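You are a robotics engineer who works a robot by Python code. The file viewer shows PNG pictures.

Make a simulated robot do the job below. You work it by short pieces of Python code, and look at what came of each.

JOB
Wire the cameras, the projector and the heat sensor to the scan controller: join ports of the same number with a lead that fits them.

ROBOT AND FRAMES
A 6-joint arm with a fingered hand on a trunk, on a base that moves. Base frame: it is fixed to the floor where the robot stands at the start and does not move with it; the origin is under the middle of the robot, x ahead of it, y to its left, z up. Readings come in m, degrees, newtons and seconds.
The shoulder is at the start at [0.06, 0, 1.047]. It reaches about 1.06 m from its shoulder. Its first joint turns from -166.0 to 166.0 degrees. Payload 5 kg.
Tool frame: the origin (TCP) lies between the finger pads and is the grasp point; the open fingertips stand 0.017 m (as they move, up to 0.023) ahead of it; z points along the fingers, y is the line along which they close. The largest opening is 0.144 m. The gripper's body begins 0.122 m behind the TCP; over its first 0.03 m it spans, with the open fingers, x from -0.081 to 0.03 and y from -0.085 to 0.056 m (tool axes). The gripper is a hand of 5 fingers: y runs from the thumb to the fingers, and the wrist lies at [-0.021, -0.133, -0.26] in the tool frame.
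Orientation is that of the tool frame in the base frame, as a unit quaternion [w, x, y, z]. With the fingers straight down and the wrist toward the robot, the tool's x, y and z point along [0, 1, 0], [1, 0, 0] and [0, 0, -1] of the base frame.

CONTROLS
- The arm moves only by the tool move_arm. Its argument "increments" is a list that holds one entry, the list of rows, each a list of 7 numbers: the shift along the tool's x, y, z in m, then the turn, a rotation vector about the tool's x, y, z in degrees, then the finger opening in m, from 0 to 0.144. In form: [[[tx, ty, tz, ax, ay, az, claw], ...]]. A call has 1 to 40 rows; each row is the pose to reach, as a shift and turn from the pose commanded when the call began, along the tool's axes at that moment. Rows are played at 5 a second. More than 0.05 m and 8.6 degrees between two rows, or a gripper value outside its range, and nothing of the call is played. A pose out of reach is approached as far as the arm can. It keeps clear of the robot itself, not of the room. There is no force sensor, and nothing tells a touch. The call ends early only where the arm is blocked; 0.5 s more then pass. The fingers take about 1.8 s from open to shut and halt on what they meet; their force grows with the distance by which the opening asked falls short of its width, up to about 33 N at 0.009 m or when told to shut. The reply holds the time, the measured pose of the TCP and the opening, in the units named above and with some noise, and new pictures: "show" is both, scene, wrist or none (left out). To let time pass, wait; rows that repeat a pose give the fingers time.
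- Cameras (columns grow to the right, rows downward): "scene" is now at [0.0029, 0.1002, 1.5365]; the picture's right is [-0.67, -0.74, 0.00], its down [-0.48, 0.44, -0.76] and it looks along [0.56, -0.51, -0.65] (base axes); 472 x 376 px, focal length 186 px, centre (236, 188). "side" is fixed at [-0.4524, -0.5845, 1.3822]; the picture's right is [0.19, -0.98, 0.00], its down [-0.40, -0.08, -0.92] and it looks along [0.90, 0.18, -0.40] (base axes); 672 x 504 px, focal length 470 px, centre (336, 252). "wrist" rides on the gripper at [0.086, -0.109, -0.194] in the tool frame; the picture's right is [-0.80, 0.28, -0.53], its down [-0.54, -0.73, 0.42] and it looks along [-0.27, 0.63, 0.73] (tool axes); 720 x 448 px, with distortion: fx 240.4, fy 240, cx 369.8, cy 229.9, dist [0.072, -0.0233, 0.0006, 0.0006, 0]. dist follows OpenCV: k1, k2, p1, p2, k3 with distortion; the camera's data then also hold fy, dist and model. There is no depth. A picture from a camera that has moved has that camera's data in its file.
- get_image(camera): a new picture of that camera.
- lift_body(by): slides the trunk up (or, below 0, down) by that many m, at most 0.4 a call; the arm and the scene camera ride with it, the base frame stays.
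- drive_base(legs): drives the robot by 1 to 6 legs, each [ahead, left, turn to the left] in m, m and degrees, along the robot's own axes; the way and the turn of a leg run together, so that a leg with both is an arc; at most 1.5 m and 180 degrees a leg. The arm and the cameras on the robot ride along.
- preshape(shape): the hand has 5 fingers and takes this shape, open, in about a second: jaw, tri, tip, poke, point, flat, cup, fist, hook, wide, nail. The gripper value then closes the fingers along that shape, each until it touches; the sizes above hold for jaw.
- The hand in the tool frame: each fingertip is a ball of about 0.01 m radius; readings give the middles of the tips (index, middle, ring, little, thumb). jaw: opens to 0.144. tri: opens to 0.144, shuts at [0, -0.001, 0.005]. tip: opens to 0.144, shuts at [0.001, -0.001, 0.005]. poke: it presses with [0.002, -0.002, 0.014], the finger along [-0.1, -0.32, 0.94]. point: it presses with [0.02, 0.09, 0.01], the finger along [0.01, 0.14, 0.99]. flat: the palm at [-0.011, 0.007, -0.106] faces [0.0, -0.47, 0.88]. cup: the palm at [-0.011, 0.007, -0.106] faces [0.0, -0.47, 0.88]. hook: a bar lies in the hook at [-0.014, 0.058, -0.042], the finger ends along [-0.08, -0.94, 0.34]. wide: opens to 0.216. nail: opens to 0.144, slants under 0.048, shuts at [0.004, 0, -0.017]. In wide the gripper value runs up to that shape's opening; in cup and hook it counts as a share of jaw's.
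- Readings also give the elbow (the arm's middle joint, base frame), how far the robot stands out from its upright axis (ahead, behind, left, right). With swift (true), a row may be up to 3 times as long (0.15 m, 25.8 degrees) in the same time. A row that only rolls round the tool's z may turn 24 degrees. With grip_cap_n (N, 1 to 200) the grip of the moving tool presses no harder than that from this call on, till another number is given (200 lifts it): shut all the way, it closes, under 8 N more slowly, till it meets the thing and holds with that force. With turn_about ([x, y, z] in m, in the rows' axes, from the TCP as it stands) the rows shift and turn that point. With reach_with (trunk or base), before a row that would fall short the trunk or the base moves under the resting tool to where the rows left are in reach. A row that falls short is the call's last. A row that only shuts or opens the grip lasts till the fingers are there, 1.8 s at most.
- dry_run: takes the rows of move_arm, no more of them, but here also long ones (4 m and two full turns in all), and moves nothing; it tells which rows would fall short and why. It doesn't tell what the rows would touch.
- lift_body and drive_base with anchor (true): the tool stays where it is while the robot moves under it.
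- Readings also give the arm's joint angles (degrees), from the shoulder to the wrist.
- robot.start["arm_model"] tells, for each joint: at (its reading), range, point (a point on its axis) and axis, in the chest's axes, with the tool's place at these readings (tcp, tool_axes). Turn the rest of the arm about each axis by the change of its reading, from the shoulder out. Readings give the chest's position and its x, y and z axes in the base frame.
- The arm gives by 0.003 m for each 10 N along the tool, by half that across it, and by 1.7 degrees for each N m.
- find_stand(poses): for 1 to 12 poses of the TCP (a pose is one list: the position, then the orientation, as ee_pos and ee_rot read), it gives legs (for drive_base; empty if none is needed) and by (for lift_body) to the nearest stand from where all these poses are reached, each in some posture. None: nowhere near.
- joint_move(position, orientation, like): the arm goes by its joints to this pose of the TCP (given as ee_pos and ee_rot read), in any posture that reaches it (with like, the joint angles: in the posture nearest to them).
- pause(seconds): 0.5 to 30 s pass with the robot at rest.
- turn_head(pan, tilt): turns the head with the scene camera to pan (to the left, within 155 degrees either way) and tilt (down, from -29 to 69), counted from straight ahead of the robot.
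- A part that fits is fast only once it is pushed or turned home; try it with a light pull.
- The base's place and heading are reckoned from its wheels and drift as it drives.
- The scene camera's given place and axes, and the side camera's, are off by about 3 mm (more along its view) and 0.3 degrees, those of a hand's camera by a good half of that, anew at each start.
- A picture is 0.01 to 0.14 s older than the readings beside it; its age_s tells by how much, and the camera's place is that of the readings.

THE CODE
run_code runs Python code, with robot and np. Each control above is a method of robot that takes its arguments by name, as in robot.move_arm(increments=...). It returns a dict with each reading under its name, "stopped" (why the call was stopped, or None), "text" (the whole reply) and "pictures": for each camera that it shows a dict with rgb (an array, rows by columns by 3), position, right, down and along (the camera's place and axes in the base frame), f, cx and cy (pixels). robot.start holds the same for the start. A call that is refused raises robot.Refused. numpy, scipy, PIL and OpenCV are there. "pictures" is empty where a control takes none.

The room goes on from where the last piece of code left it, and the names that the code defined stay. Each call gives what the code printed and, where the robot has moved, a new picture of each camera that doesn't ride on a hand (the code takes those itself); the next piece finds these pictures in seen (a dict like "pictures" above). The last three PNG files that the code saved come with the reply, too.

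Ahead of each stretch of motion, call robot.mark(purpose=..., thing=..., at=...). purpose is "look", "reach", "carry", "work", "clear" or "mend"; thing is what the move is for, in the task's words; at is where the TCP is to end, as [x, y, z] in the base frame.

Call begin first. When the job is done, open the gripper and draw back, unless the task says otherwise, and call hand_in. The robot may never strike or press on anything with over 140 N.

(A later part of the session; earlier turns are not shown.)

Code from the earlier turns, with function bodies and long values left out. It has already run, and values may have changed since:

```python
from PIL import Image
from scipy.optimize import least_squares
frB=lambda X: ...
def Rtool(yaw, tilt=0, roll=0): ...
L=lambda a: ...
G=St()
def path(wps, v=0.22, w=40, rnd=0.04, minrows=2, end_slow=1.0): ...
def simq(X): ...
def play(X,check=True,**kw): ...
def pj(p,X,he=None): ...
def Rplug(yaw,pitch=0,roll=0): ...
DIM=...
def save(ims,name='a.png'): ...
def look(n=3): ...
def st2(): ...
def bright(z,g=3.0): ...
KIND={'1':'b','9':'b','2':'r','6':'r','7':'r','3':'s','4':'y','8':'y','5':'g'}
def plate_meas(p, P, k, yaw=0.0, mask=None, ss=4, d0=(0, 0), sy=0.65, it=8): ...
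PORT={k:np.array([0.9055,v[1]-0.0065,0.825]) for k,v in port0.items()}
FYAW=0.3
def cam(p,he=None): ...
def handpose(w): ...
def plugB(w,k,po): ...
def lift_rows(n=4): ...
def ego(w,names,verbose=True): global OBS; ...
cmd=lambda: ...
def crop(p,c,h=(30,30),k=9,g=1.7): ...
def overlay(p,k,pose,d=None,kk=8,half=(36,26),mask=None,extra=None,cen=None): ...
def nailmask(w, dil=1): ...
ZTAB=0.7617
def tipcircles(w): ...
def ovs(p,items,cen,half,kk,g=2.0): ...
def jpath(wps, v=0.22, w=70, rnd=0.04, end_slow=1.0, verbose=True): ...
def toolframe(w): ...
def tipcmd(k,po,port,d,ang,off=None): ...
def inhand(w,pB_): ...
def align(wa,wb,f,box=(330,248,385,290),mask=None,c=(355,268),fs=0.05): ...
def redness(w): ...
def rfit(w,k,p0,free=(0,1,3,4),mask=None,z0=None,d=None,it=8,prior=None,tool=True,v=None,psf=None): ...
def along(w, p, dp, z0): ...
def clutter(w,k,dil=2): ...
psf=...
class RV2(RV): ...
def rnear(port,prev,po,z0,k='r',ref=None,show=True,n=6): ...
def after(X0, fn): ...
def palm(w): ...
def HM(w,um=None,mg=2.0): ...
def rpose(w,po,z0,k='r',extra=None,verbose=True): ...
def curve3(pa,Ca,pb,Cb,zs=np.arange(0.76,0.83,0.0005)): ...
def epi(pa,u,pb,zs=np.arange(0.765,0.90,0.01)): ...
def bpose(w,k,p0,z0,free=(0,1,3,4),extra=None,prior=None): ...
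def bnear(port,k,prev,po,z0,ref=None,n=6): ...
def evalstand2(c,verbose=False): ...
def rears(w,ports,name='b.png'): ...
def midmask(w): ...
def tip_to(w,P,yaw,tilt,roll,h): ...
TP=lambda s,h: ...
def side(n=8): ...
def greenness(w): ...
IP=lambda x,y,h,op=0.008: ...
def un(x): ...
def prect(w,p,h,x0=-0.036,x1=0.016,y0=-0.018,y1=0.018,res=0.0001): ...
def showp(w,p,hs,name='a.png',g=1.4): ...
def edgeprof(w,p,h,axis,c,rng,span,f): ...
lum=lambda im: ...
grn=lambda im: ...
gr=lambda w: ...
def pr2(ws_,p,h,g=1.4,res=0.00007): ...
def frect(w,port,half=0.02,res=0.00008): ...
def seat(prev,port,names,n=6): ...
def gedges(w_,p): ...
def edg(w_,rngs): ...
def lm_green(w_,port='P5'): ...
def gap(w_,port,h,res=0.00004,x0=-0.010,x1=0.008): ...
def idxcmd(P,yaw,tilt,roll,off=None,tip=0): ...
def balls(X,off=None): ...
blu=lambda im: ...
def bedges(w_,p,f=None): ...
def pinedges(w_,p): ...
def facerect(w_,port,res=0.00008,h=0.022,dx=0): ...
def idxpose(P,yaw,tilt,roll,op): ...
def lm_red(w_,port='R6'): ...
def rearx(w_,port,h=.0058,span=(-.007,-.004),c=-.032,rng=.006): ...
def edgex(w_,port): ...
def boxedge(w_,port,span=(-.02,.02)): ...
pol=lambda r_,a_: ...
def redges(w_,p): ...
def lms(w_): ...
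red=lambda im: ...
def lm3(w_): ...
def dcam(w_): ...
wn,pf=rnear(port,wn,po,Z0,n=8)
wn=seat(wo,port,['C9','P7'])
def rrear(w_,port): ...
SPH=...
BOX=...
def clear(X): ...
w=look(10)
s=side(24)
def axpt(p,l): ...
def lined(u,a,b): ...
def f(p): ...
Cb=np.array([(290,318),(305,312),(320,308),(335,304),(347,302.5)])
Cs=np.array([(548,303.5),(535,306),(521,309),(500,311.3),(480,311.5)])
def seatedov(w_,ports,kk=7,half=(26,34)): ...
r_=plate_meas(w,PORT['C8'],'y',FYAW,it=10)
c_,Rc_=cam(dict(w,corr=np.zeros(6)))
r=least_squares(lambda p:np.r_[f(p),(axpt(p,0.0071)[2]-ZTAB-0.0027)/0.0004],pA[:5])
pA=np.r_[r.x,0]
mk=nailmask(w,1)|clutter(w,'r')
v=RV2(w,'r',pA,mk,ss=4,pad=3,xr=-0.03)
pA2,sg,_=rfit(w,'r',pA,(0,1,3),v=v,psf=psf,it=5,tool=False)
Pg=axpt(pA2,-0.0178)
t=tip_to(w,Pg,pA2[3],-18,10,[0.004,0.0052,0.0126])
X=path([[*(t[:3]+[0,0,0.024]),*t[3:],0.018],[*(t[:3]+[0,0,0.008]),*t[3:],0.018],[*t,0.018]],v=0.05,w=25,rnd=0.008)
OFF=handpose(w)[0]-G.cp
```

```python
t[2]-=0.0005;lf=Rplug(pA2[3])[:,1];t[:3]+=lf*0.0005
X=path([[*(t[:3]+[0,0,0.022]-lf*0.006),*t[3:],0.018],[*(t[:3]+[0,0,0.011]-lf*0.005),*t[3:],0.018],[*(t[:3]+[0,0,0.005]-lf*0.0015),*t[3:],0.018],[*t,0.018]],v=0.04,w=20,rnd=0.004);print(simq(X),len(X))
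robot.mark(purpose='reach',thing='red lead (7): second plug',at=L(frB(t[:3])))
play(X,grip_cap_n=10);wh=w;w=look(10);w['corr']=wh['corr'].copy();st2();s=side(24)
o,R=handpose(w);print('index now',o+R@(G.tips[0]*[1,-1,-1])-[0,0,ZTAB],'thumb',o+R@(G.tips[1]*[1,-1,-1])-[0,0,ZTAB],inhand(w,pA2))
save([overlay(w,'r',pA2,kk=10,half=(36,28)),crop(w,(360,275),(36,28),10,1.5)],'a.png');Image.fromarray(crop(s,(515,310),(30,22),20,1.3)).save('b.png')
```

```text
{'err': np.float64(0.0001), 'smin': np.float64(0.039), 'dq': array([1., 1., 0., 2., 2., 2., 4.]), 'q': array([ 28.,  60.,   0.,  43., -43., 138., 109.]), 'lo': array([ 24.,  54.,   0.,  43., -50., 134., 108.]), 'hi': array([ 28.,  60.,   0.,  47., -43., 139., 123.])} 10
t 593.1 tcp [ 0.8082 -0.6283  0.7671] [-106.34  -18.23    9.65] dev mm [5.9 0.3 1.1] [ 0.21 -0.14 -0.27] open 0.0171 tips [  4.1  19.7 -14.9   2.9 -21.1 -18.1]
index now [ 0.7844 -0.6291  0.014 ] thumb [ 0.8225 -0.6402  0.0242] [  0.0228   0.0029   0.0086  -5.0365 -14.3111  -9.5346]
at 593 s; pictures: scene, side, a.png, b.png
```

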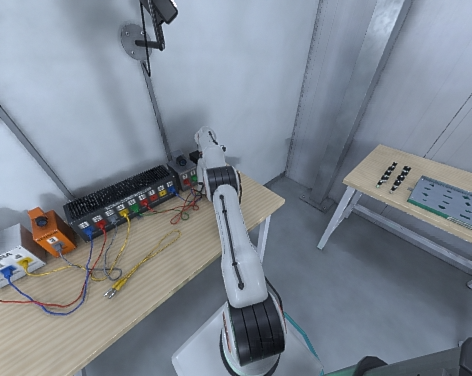

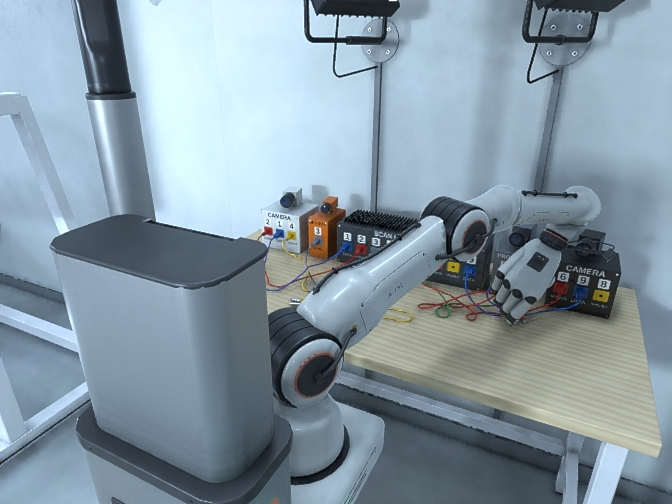

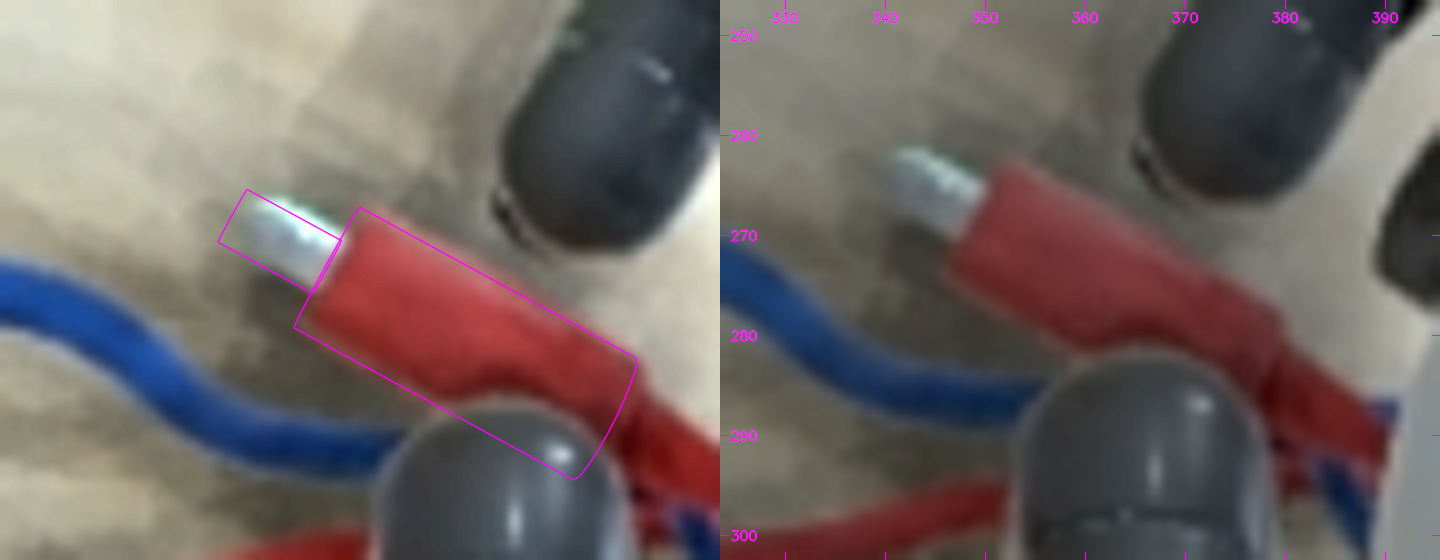

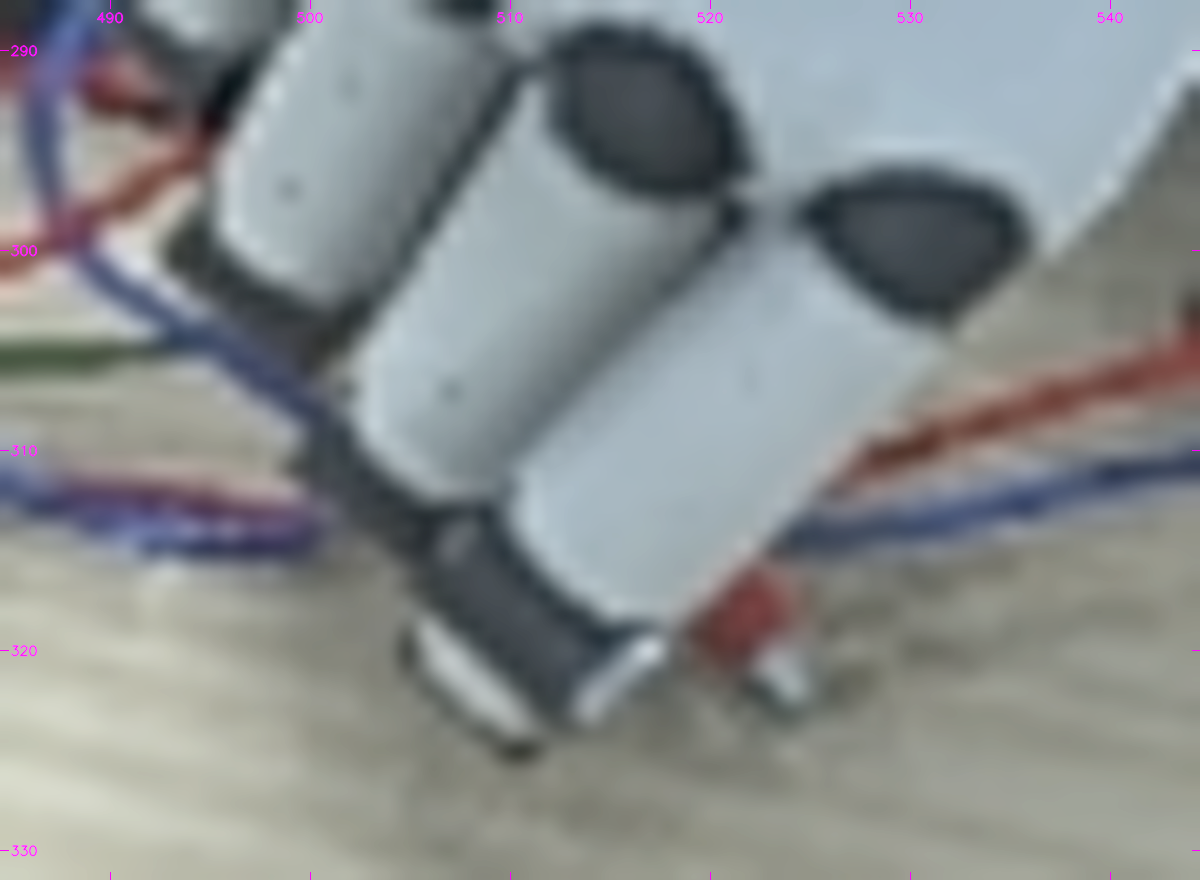

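```python
c=cmd();c[:3]+=-0.001*lf+0.0005*Rplug(pA2[3])[:,0]
play([np.r_[c,0.016],np.r_[c,0.0]],grip_cap_n=5);play([np.r_[c,0.0]],grip_cap_n=16)
w=look(10);w['corr']=wh['corr'].copy();st2()
ex=np.zeros((448,720),bool);ex[285:310,300:356]=True
Z0=0.0127;po,pc=rpose(w,np.array([0.0215,0.001,0.0085,-2,-14,0]),Z0,extra=ex);po,pc=rpose(w,po,Z0,extra=ex)
save([overlay(toolframe(w),'r',po,kk=10,half=(36,28)),crop(w,(360,275),(36,28),10,1.5)],'a.png');wg=w
```

```text
t 595.1 tcp [ 0.8052 -0.6292  0.7666] [-106.19  -18.19    9.78] dev mm [ 4.  -0.3  0.6] [ 0.36 -0.1  -0.14] open 0.0057 tips [  4.7  12.1 -16.1   1.9 -14.7 -18. ]
in hand [21.22  2.21  8.41] [  1. -14.] colour pitch -15.8 +- 0.6 (6.55, 2.25)
in hand [21.18  2.32  8.42] [  1.1 -14. ] colour pitch -19.4 +- 0.7 (5.22, 2.26)
at 595 s; pictures: scene, side, a.png
```

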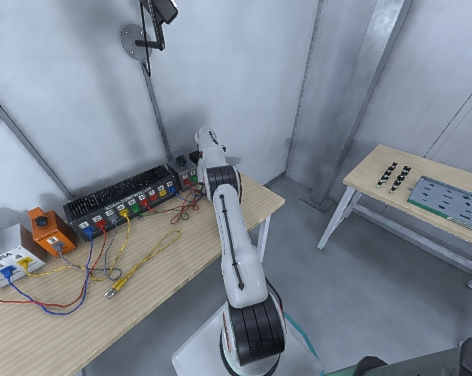

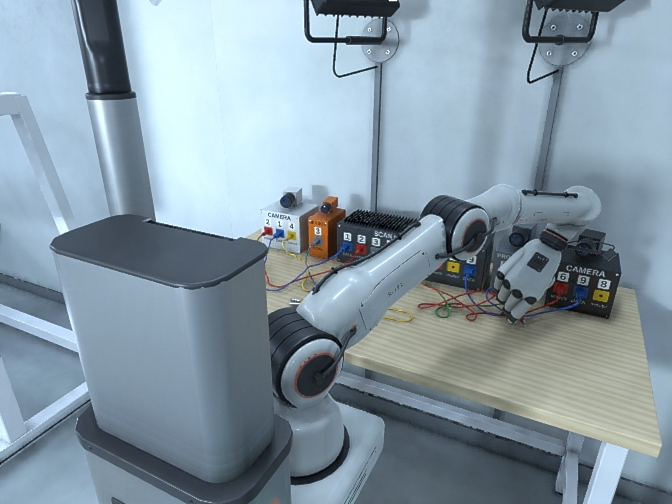

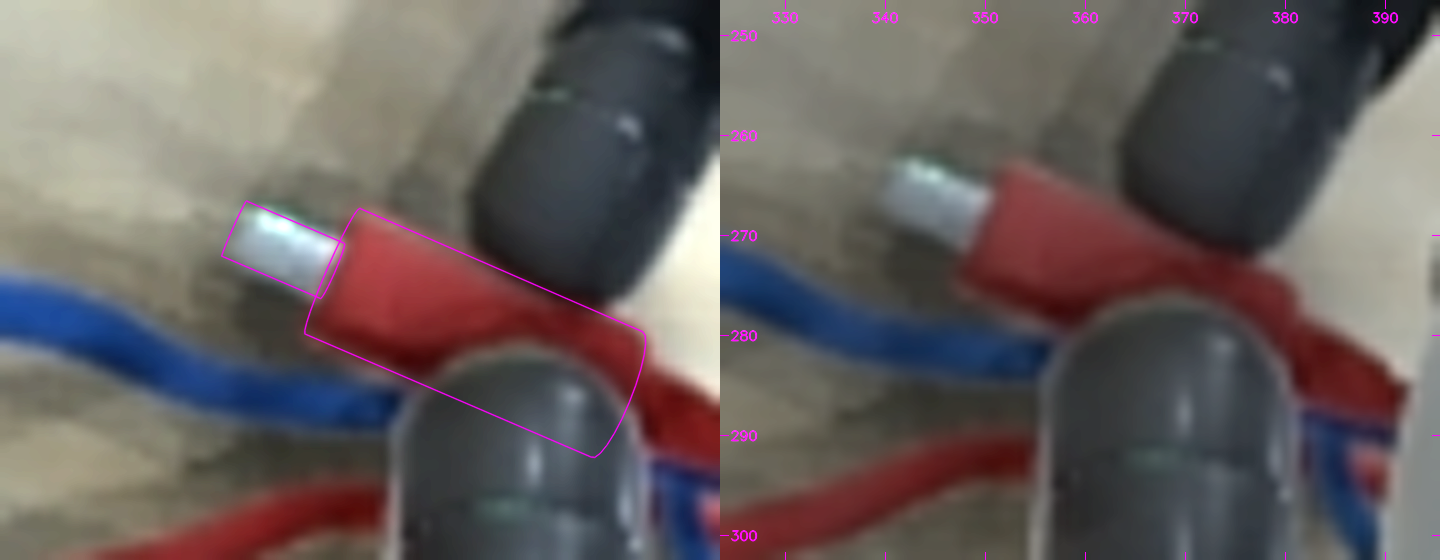

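```python
port='C7';po[5]=-17;OFF=np.array([0.0035,-0.0005,0.0])
tC=tipcmd('r',po,port,(-70,0,5),(0,0,0));print(tC)
m1=np.r_[0.778,-0.622,0.815,-92,-3,11]
X=after(np.array(lift_rows(2)),lambda:jpath([[*m1,0.0]],v=0.1,w=50));print(clear(X).min(0))
robot.mark(purpose='carry',thing='red lead (7): plug to controller port 7',at=L(frB(tC[:3])))
play(X);w=look(10);w['corr']=np.zeros(6);st2();s=side(12)
p1,pc=rpose(w,po,Z0)
Image.fromarray(crop(w,(360,290),(110,80),6,1.3)).save('a.png');Image.fromarray(crop(s,(495,305),(80,45),9,1.3)).save('b.png');wm=w
```

```text
[ 0.8071 -0.3997  0.8122 -0.9429 13.564  17.1684]
rows 5 max turn 6.7 tilt -17.0 -3.0 roll 10.0 11.0 {'err': np.float64(0.0001), 'smin': np.float64(0.035), 'dq': array([2., 5., 0., 6., 1., 6., 3.]), 'q': array([ 21.,  46.,   0.,  59., -50., 125., 116.]), 'lo': array([ 21.,  46.,   0.,  41., -50., 125., 106.]), 'hi': array([ 28.,  59.,   0.,  59., -46., 141., 116.])}
[ 47  43  51  42  34  43 166]
t 596.9 tcp [ 0.7813 -0.6227  0.8169] [-91.7   -2.89  11.04] dev mm [ 3.3 -0.7  1.9] [0.3  0.11 0.04] open 0.0056 tips [  4.7  12.1 -16.1   1.9 -14.7 -18. ]
in hand [21.25  1.93  8.4 ] [ -0.3 -14. ] colour pitch -15.8 +- 0.5 (3.15, 1.34)
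at 597 s; pictures: scene, side, a.png, b.png
```

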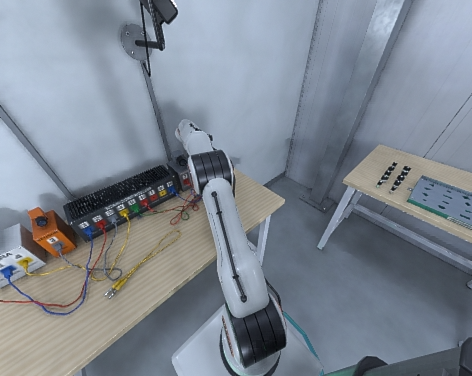

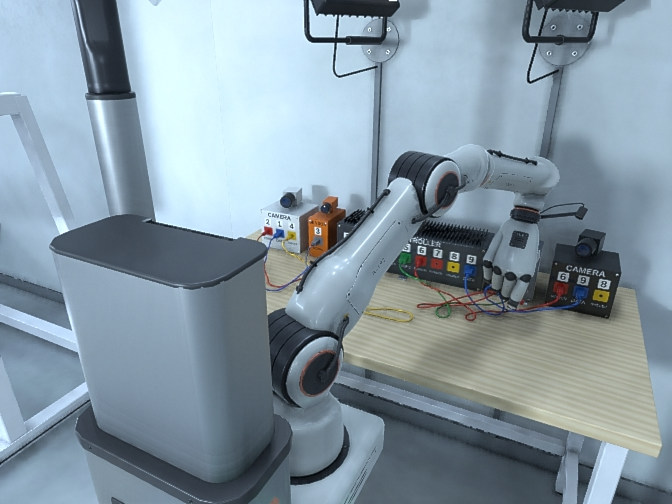

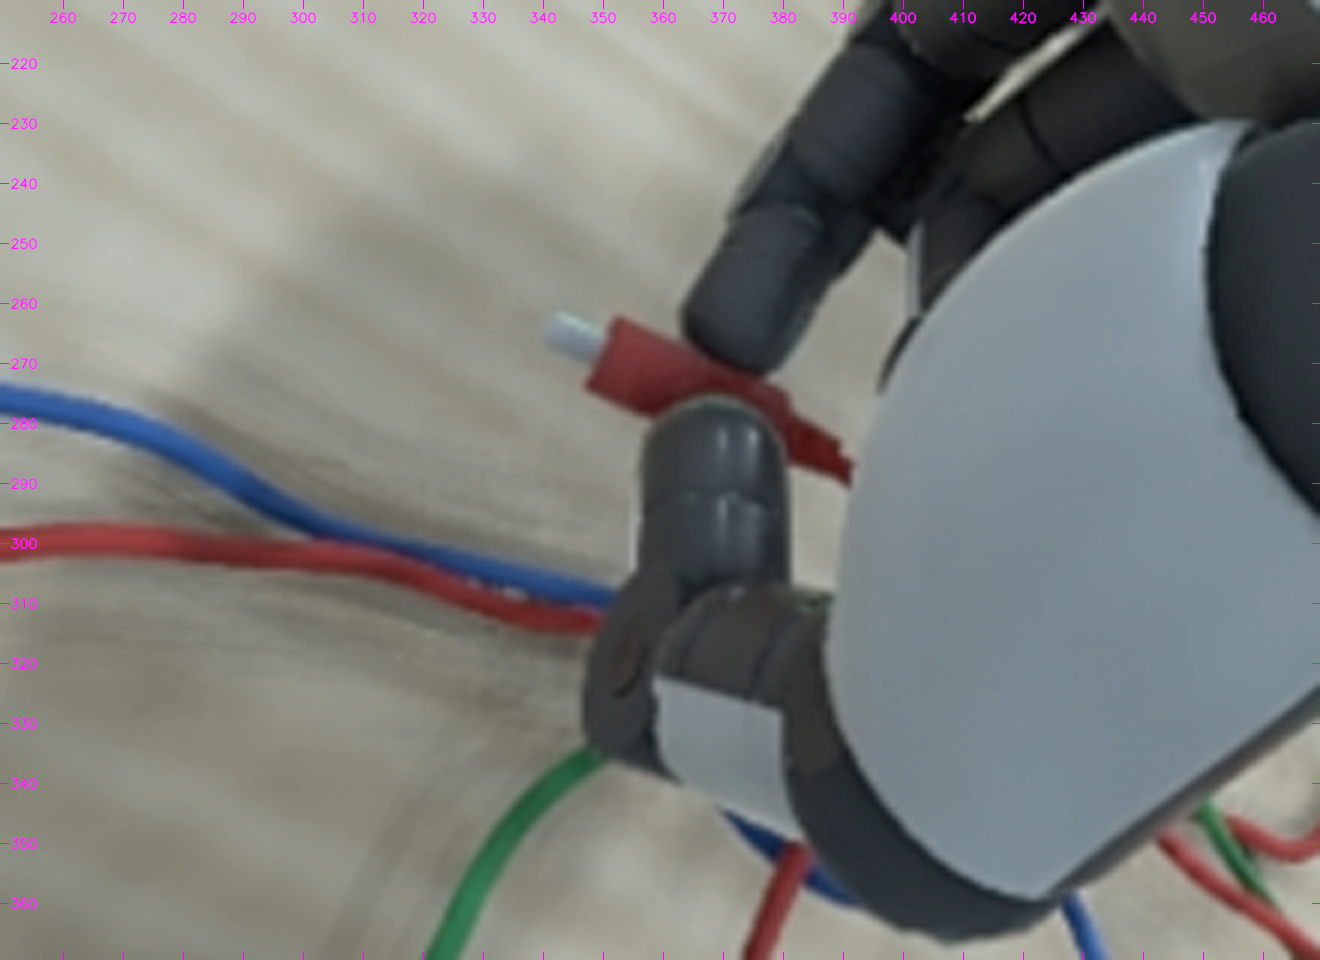

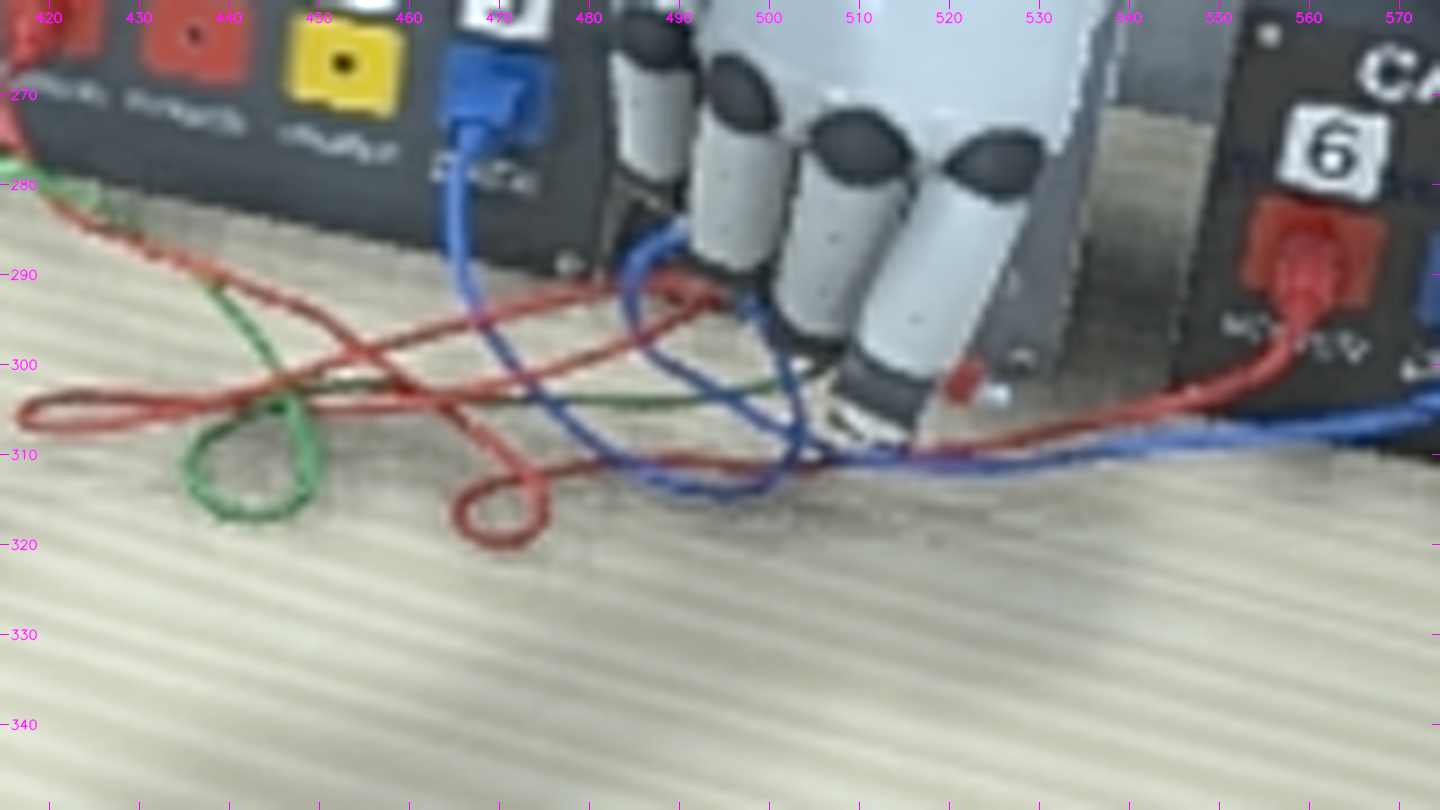

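```python
po=along(wm,p1,-1.0,Z0);po[5]=-17;tC=tipcmd('r',po,port,(-70,0,5),(0,0,0));print(po,tC)
m2=np.r_[0.748,-0.565,0.84,-65,6,13];m3=np.r_[0.755,-0.455,0.84,-25,13,16]
X=jpath([[*m2,0.0],[*m3,0.0],[*tC,0.0]],v=0.13,w=60,rnd=0.05);print(clear(X).min(0))
robot.mark(purpose='carry',thing='red lead (7): plug to controller port 7',at=L(frB(tC[:3])))
play(X);ws=look(10);ego(ws,['C7','C8']);st2()
align(wm,ws,redness,mask=nailmask(ws,2)|HM(ws),box=(342,252,392,290))
p1,pc=rpose(ws,po,Z0);print((plugB(ws,'r',p1)[0]-PORT[port])*1000,plugB(ws,'r',p1)[1])
s=side(12);Image.fromarray(crop(s,(490,300),(100,55),7,1.25)).save('b.png')
Image.fromarray(bright(ws['rgb'],1.3)).resize((1440,896),Image.BICUBIC).save('c.png')
save(pr2([wm,ws],p1,0.0),'a.png')
```

```text
[  0.0212   0.0018   0.0081  -0.8531 -15.     -17.    ] [ 0.8074 -0.3998  0.8122  1.0582 15.15   16.6774]
rows 15 max turn 8.2 tilt -2.0 15.0 roll 11.0 17.0 {'err': np.float64(0.0), 'smin': np.float64(0.063), 'dq': array([3., 5., 0., 8., 1., 7., 3.]), 'q': array([ -2.,  15.,   0., 108., -44.,  56., 101.]), 'lo': array([ -2.,  13.,   0.,  58., -51.,  56., 101.]), 'hi': array([ 22.,  46.,   0., 108., -44., 126., 118.])}
[68 62 79 61 82 61 89]
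resid [('C7', [0.02, 0.09], 0.1), ('C8', [-0.02, -0.09], 0.1)]
corr mm [-0.42  0.59  1.06] [-0.009  0.003  0.024] face [0.9068 0.3029 0.8202] [45.12 46.02 48.16 45.04]
t 600.3 tcp [ 0.8099 -0.3989  0.8123] [ 1.56 14.87 16.73] dev mm [2.5 1.  0.2] [ 0.5  -0.28  0.05] open 0.0052 tips [  4.7  12.1 -16.1   2.8 -13.9 -19.7]
shift [-1.05  0.71] turn -3.26
in hand [21.45  3.56  8.02] [  3.3 -15. ] colour pitch -16.9 +- 0.6 (5.33, 1.52)
[-70.4552   3.5489   5.954 ] [ 4.6309  0.8037 -1.1812]
at 600 s; pictures: scene, side, b.png, c.png, a.png
```

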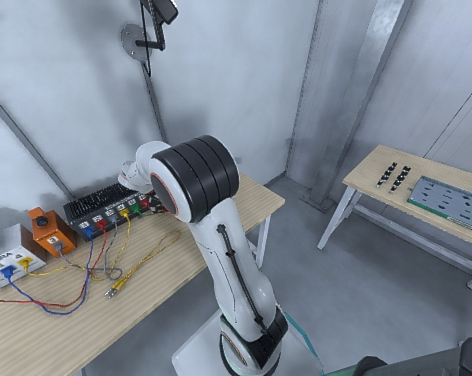

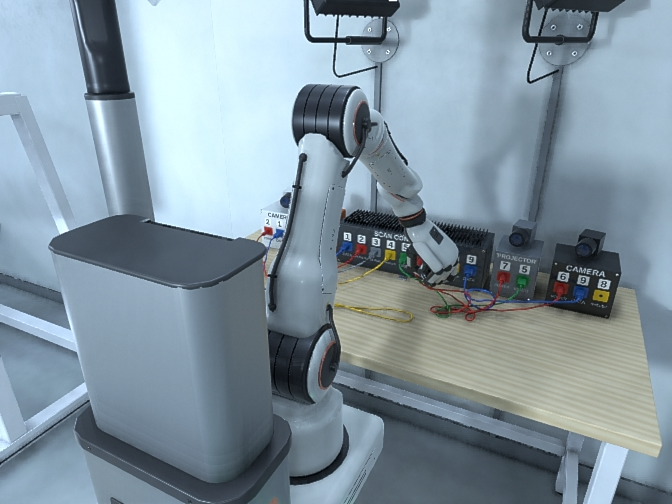

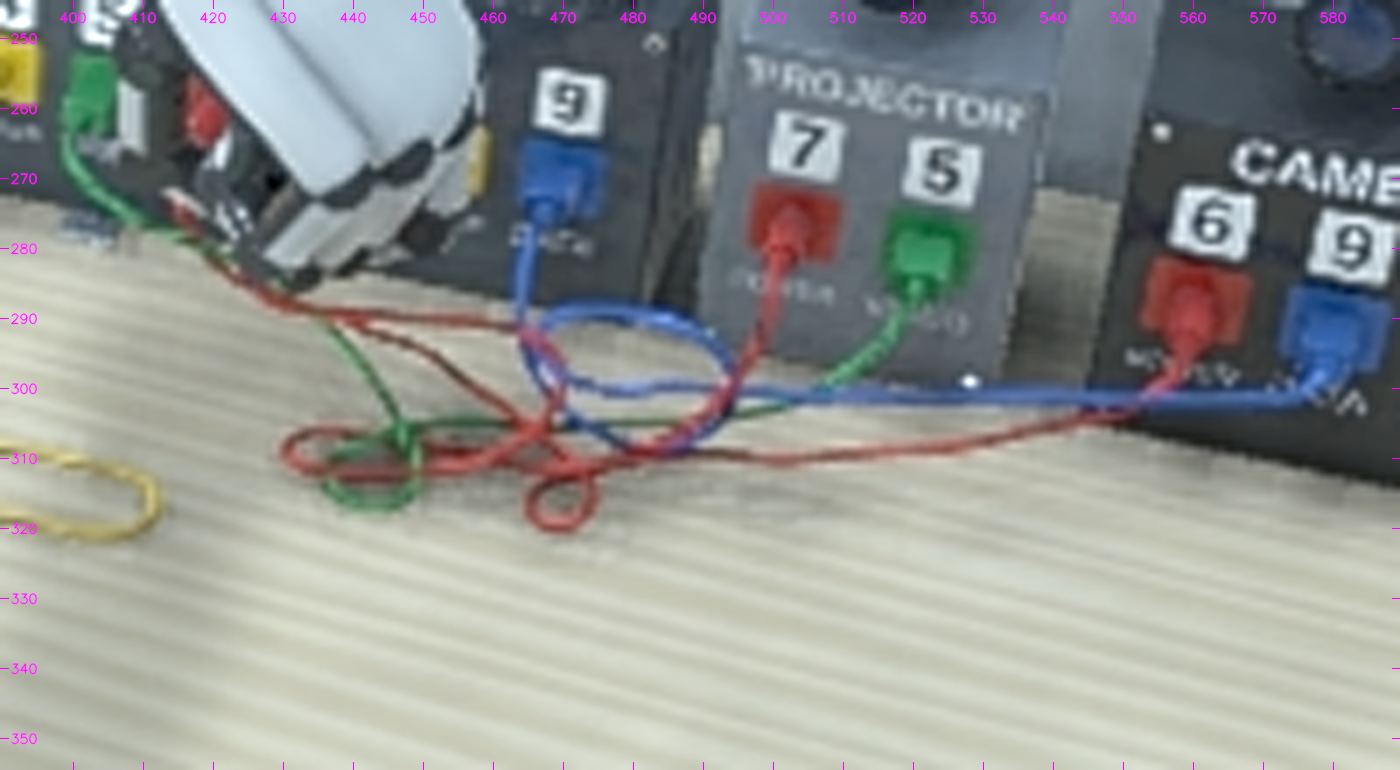

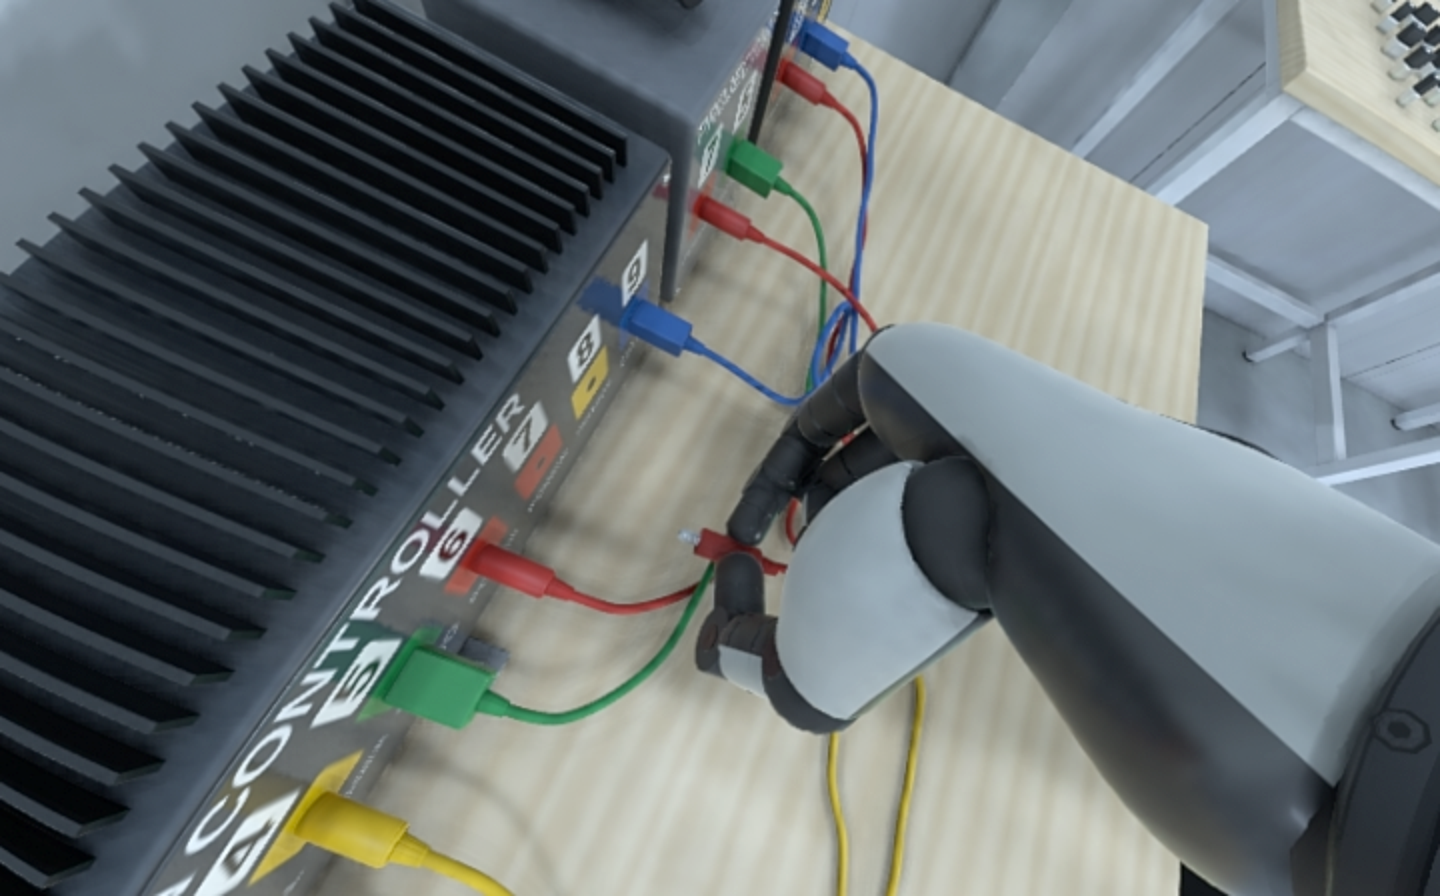

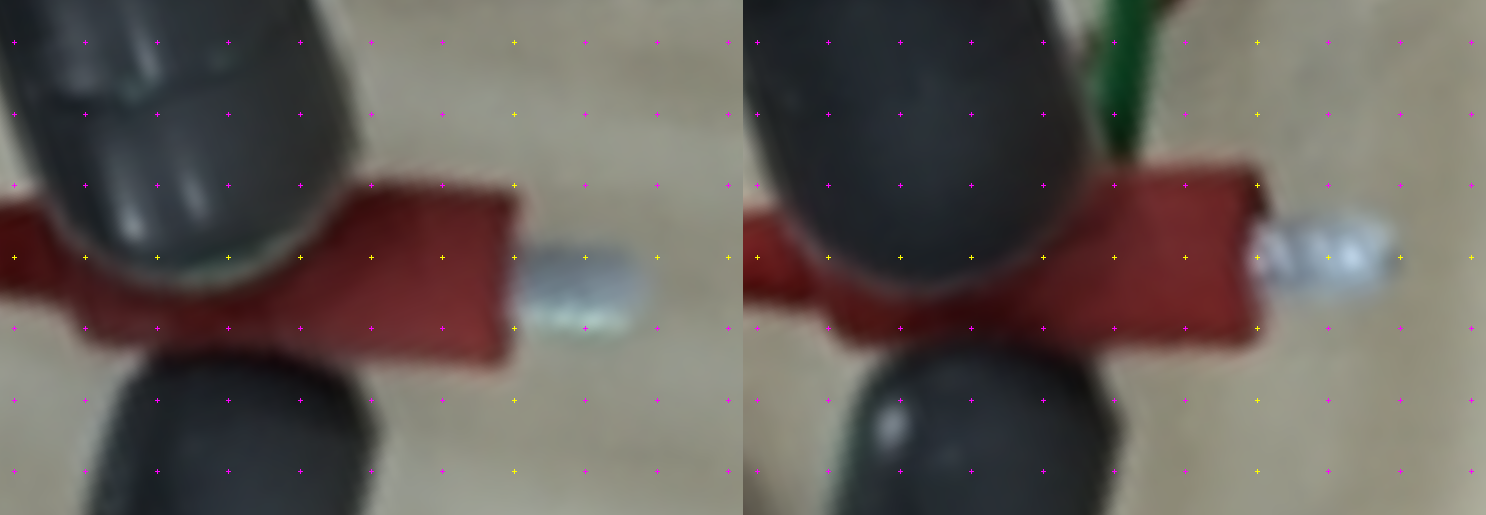

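```python
po=along(ws,p1,-1.2,Z0);po[5]=-17;OFF=handpose(ws)[0]-G.cp;print(po,OFF)
def lmr(w_,port,k,span=(-.026,-.014)):
    pg_=np.r_[PORT[port],FYAW,0,0];c_=cam(w_)[0];sl=(c_[1]-PORT[port][1])/(c_[2]-PORT[port][2])
    if k in 'ry':
        hw=DIM[k][4]*np.hypot(1,sl);f2=red if k=='r' else (lambda im:-blu(im))
        return np.mean([edgeprof(w_,pg_,0,'y',a*hw,.002,span,f)[0] for f in (lum,f2) for a in (-1,1)]),sl
    f2=blu if k=='b' else grn;hw,hh=DIM[k][4],DIM[k][5];sg=1 if sl>0 else -1
    return np.mean([edgeprof(w_,pg_,-a*sg*hh,'y',a*hw,.0017,span,f)[0] for f in (lum,f2) for a in (-1,1)]),sl
def dcam2(w_,ref,lms_):
    v=np.array([lmr(w_,*l) for l in lms_]);v0=np.array([lmr(ref,*l) for l in lms_]);dv=v[:,0]-v0[:,0]
    A=np.c_[np.ones(len(v)),-v[:,1]];d=np.linalg.lstsq(A,dv,rcond=None)[0];print('landmarks',dv.round(2),'slopes',v[:,1].round(2),'cam error y,z',d.round(2),'res',(dv-A@d).round(2));return d
t=tipcmd('r',po,port,(-7,0,0.3),(0,0,0));print(t)
robot.mark(purpose='carry',thing='red lead (7): plug to controller port 7',at=L(frB(t[:3])))
play(path([[*t,0.0]],v=0.07,end_slow=1.6),grip_cap_n=24)
wn,pf=rnear(port,ws,po,Z0,n=10);print(G.open);redges(wn,pf)
LM=[('C4','y'),('C5','g'),('C6','r',(-.014,-.006)),('C9','b')];dcam2(wn,ws,LM)
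Image.fromarray(crop(wn,(330,290),(110,90),5,1.5)).save('b.png');save([facerect(ws,'C7'),facerect(ws,'C8')],'c.png')
```

```text
[  0.0213   0.0034   0.0077   2.6689 -16.2    -17.    ] [0.0028 0.0008 0.0002]
[ 0.871  -0.401   0.8069 -2.4878 15.2969 17.6268]
Traceback (most recent call last):
  File "code535", line 15, in <module>
    wn,pf=rnear(port,ws,po,Z0,n=10);print(G.open);redges(wn,pf)
          ~~~~~^^^^^^^^^^^^^^^^^^^^
  File "code291", line 3, in rnear
    for i in range(2): track(wn,rf,xs=xs_(port),verbose=False)
                       ~~~~~^^^^^^^^^^^^^^^^^^^^^^^^^^^^^^^^^^
  File "code54", line 4, in track
    th=np.radians(np.arange(-15,76,0.05));rho=section(co[1],co[2],th)
                                              ~~~~~~~^^^^^^^^^^^^^^^^
  File "code53", line 5, in section
    for yl,yr,zt in BOX:
        ^^^^^^^^
ValueError: too many values to unpack (expected 3)
at 603 s; pictures: scene, side
```

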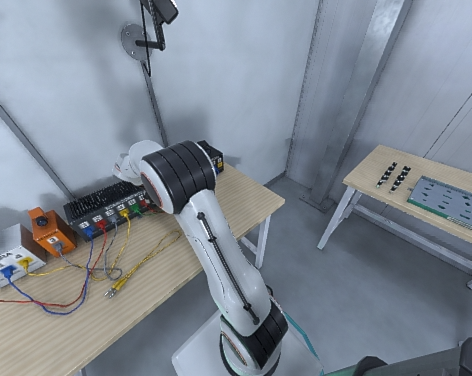

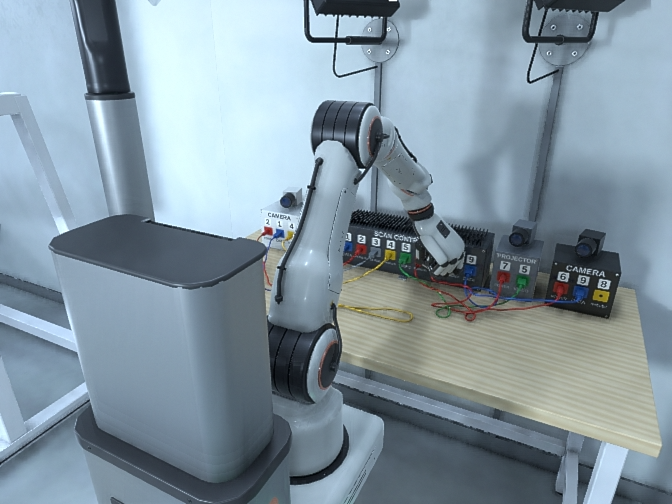

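```python
OBST=BOX.copy()
BOX=[(0.189,0.043,0.8915),(0.011,-0.056,0.8915),(-0.087,-0.526,0.8915),(-0.105,-0.508,0.9065),(-0.551,-0.656,0.8915),(-0.688,-0.836,0.8915),(0.278,-0.905,ZTAB)]
BOX=[(a_-0.0011,b_-0.0011,c_) for a_,b_,c_ in BOX]
def clear(X):
    out=[]
    for x in np.atleast_2d(X):
        P=SPH[:,:3]@Rtool(*x[3:6]).T+x[:3]+[0.003,0,0]
        out.append([min(np.linalg.norm([max(b[0]-p[0],0,p[0]-b[1]),max(b[2]-p[1],0,p[1]-b[3]),max(0,p[2]-b[4])]) for b in OBST)-r for p,r in zip(P,SPH[:,3])])
    return (np.array(out)*1000).round().astype(int)
wn,pf=rnear(port,ws,po,Z0,n=10);print(G.open);redges(wn,pf)
LM=[('C4','y'),('C5','g'),('C6','r',(-.014,-.006)),('C9','b')];dcam2(wn,ws,LM)
Image.fromarray(crop(wn,(330,290),(110,90),5,1.5)).save('b.png');save([facerect(ws,'C7'),facerect(ws,'C8')],'c.png')
```

```text
in hand [21.17  3.25  7.71] [  2.5 -16.2] colour pitch -11.4 +- 0.7 (6.64, 2.37)
dev [1.9 1.2 0.7] tips [  4.7  12.1 -16.1   1.4 -13.5 -18.2] hand-cmd [ 2.23 -0.26 -0.18] edge [-0.71 -0.55 -0.48] cam x -2.0
plug change [-0.15 -0.11 -0.18] >> tip [-7.66 -1.12 -0.26] [ 0.3 -0.4 -0.2] if unmoved [-7.5  -0.99 -0.22]
0.0041
{'L': 6.35, 'Rf': -6.42, 'Rr': -6.54, 'FL': 0.5, 'FM': 0.02, 'FR': 0.35}
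{'L': 5.91, 'Rf': -5.98, 'Rr': -5.96, 'FL': 0.17, 'FM': -0.56, 'FR': 0.03}
landmarks [ nan 0.29 0.11 0.07] slopes [-0.45 -0.24 -0.03  0.6 ] cam error y,z [nan nan] res [nan nan nan nan]
at 603 s; pictures: a.png, b.png, c.png
```

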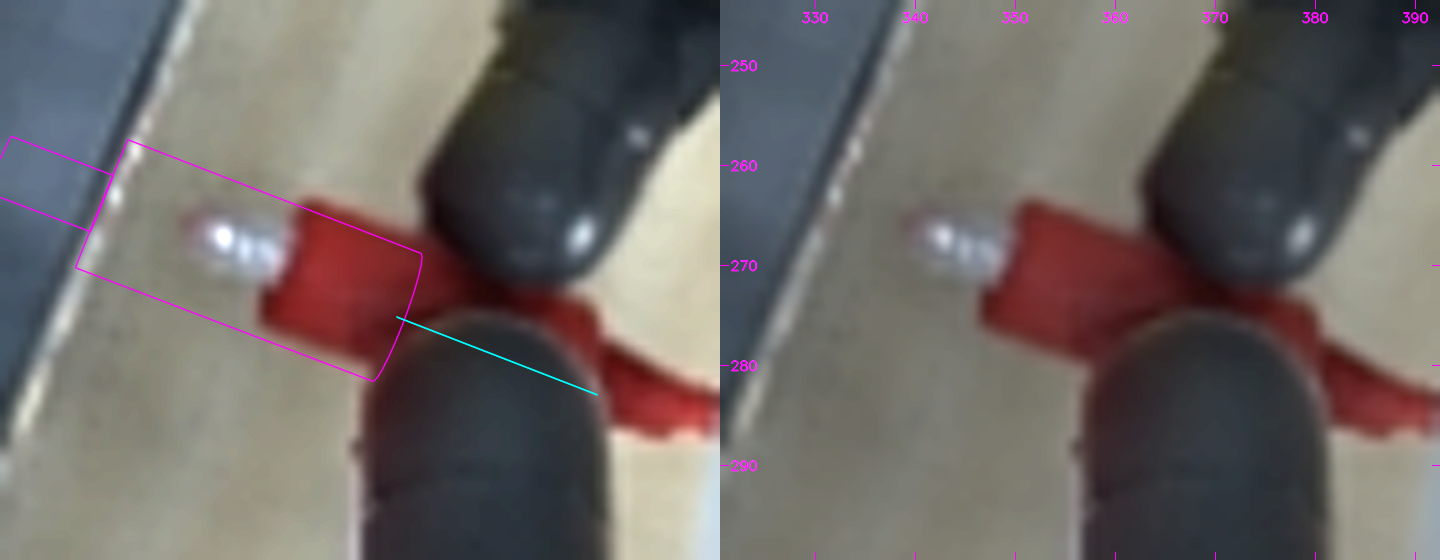

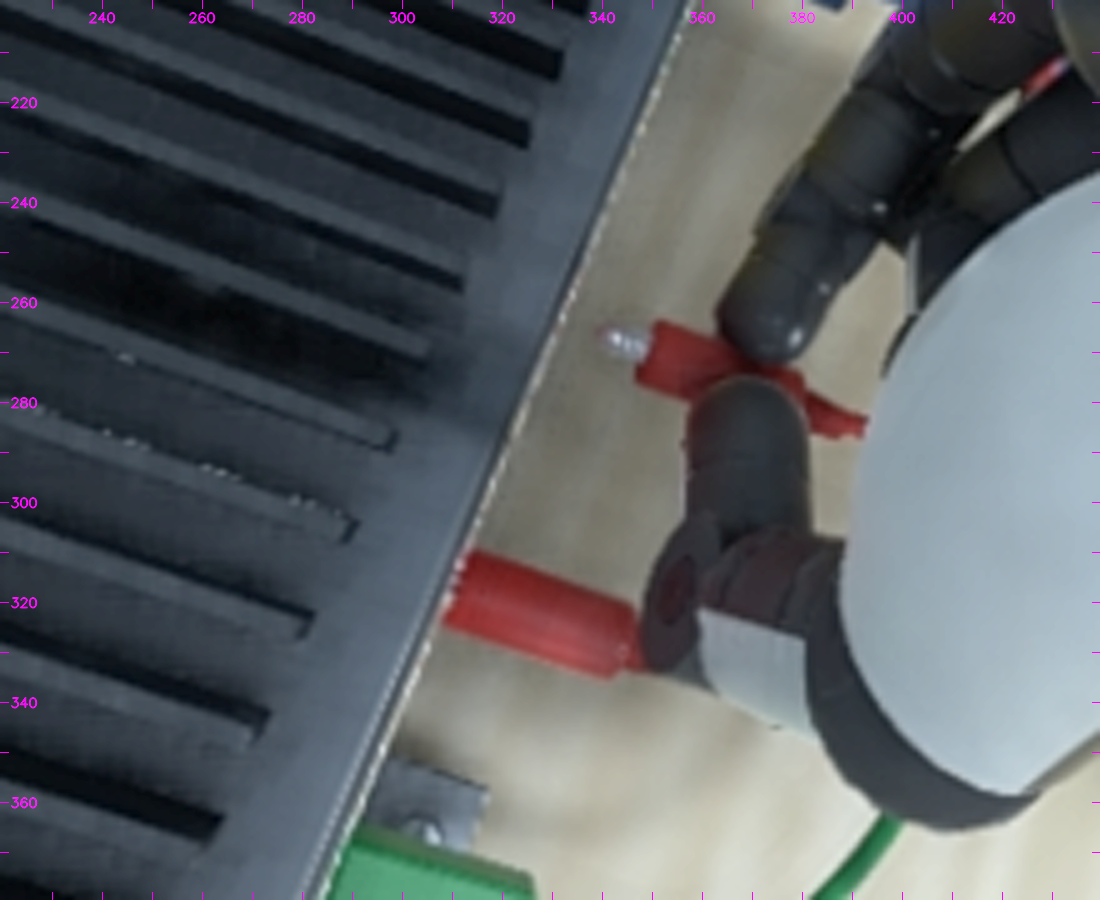

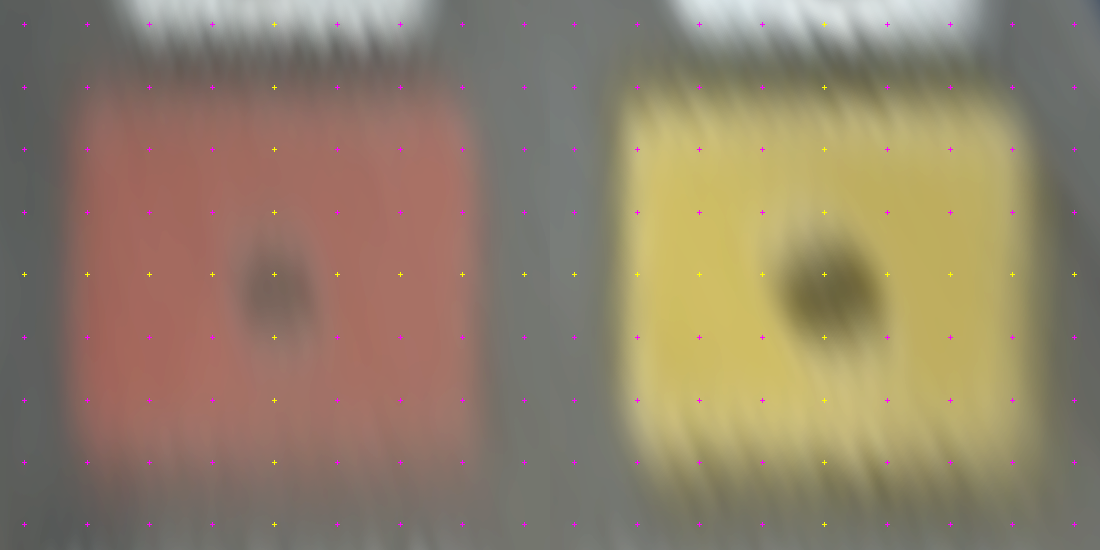

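```python
ims=[]
for w_ in (wm,ws,wn):
    p_=pf.copy();p_[5]=0
    for i in range(2): p_,pc=rpose(w_,p_,Z0,verbose=(i==1))
    redges(w_,p_);q=toolframe(w_);xs,ys,im=prect(q,p_,0.0,x0=-0.034,x1=0.012,y0=-0.011,y1=0.011,res=0.00004);ims.append(np.clip(im*1.6,0,255).astype(np.uint8))
    print(tipcircles(w_))
Image.fromarray(np.vstack(ims)).resize((ims[0].shape[1]*2//3,ims[0].shape[0]*2),Image.BICUBIC).save('a.png')
align(ws,wn,redness,mask=nailmask(ws,2)|HM(ws),box=(347,252,366,290));align(ws,wn,redness,mask=nailmask(ws,1),box=(374,268,390,292),c=(380,280))
save([crop(w_,(366,275),(30,20),8,1.7) for w_ in (wm,ws,wn)],'b.png')
```

```text
in hand [21.05  1.56  7.75] [ -1.5 -16.2] colour pitch -11.9 +- 0.5 (3.1, 1.31)
{'L': 7.12, 'Rf': -7.03, 'Rr': -7.34, 'FL': 0.24, 'FM': -0.03, 'FR': 0.36}
{'L': 6.48, 'Rf': -6.6, 'Rr': -6.78, 'FL': -0.2, 'FM': -0.41, 'FR': -0.13}
[[373.5384 262.15  ]
 [368.0915 288.6261]]
in hand [21.34  3.43  7.65] [  2.8 -16.2] colour pitch -15.0 +- 0.6 (5.18, 1.52)
{'L': 7.02, 'Rf': -7.17, 'Rr': -6.92, 'FL': 0.49, 'FM': -0.66, 'FR': 0.04}
{'L': 6.51, 'Rf': -6.59, 'Rr': -6.46, 'FL': 0.03, 'FM': -1.01, 'FR': -0.58}
[[372.917  262.8275]
 [368.847  287.8091]]
in hand [21.17  3.24  7.71] [  2.5 -16.2] colour pitch -13.1 +- 0.5 (6.41, 2.31)
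{'L': 6.98, 'Rf': -7.15, 'Rr': -7.21, 'FL': 0.69, 'FM': 0.02, 'FR': 0.38}
{'L': 6.49, 'Rf': -6.65, 'Rr': -6.67, 'FL': 0.34, 'FM': -0.57, 'FR': -0.04}
[[372.6118 263.4761]
 [368.5847 287.5399]]
shift [-0.26 -0.25] turn 0.33
shift [ 0.22 -0.11] turn 2.57
at 603 s; pictures: a.png, b.png
```

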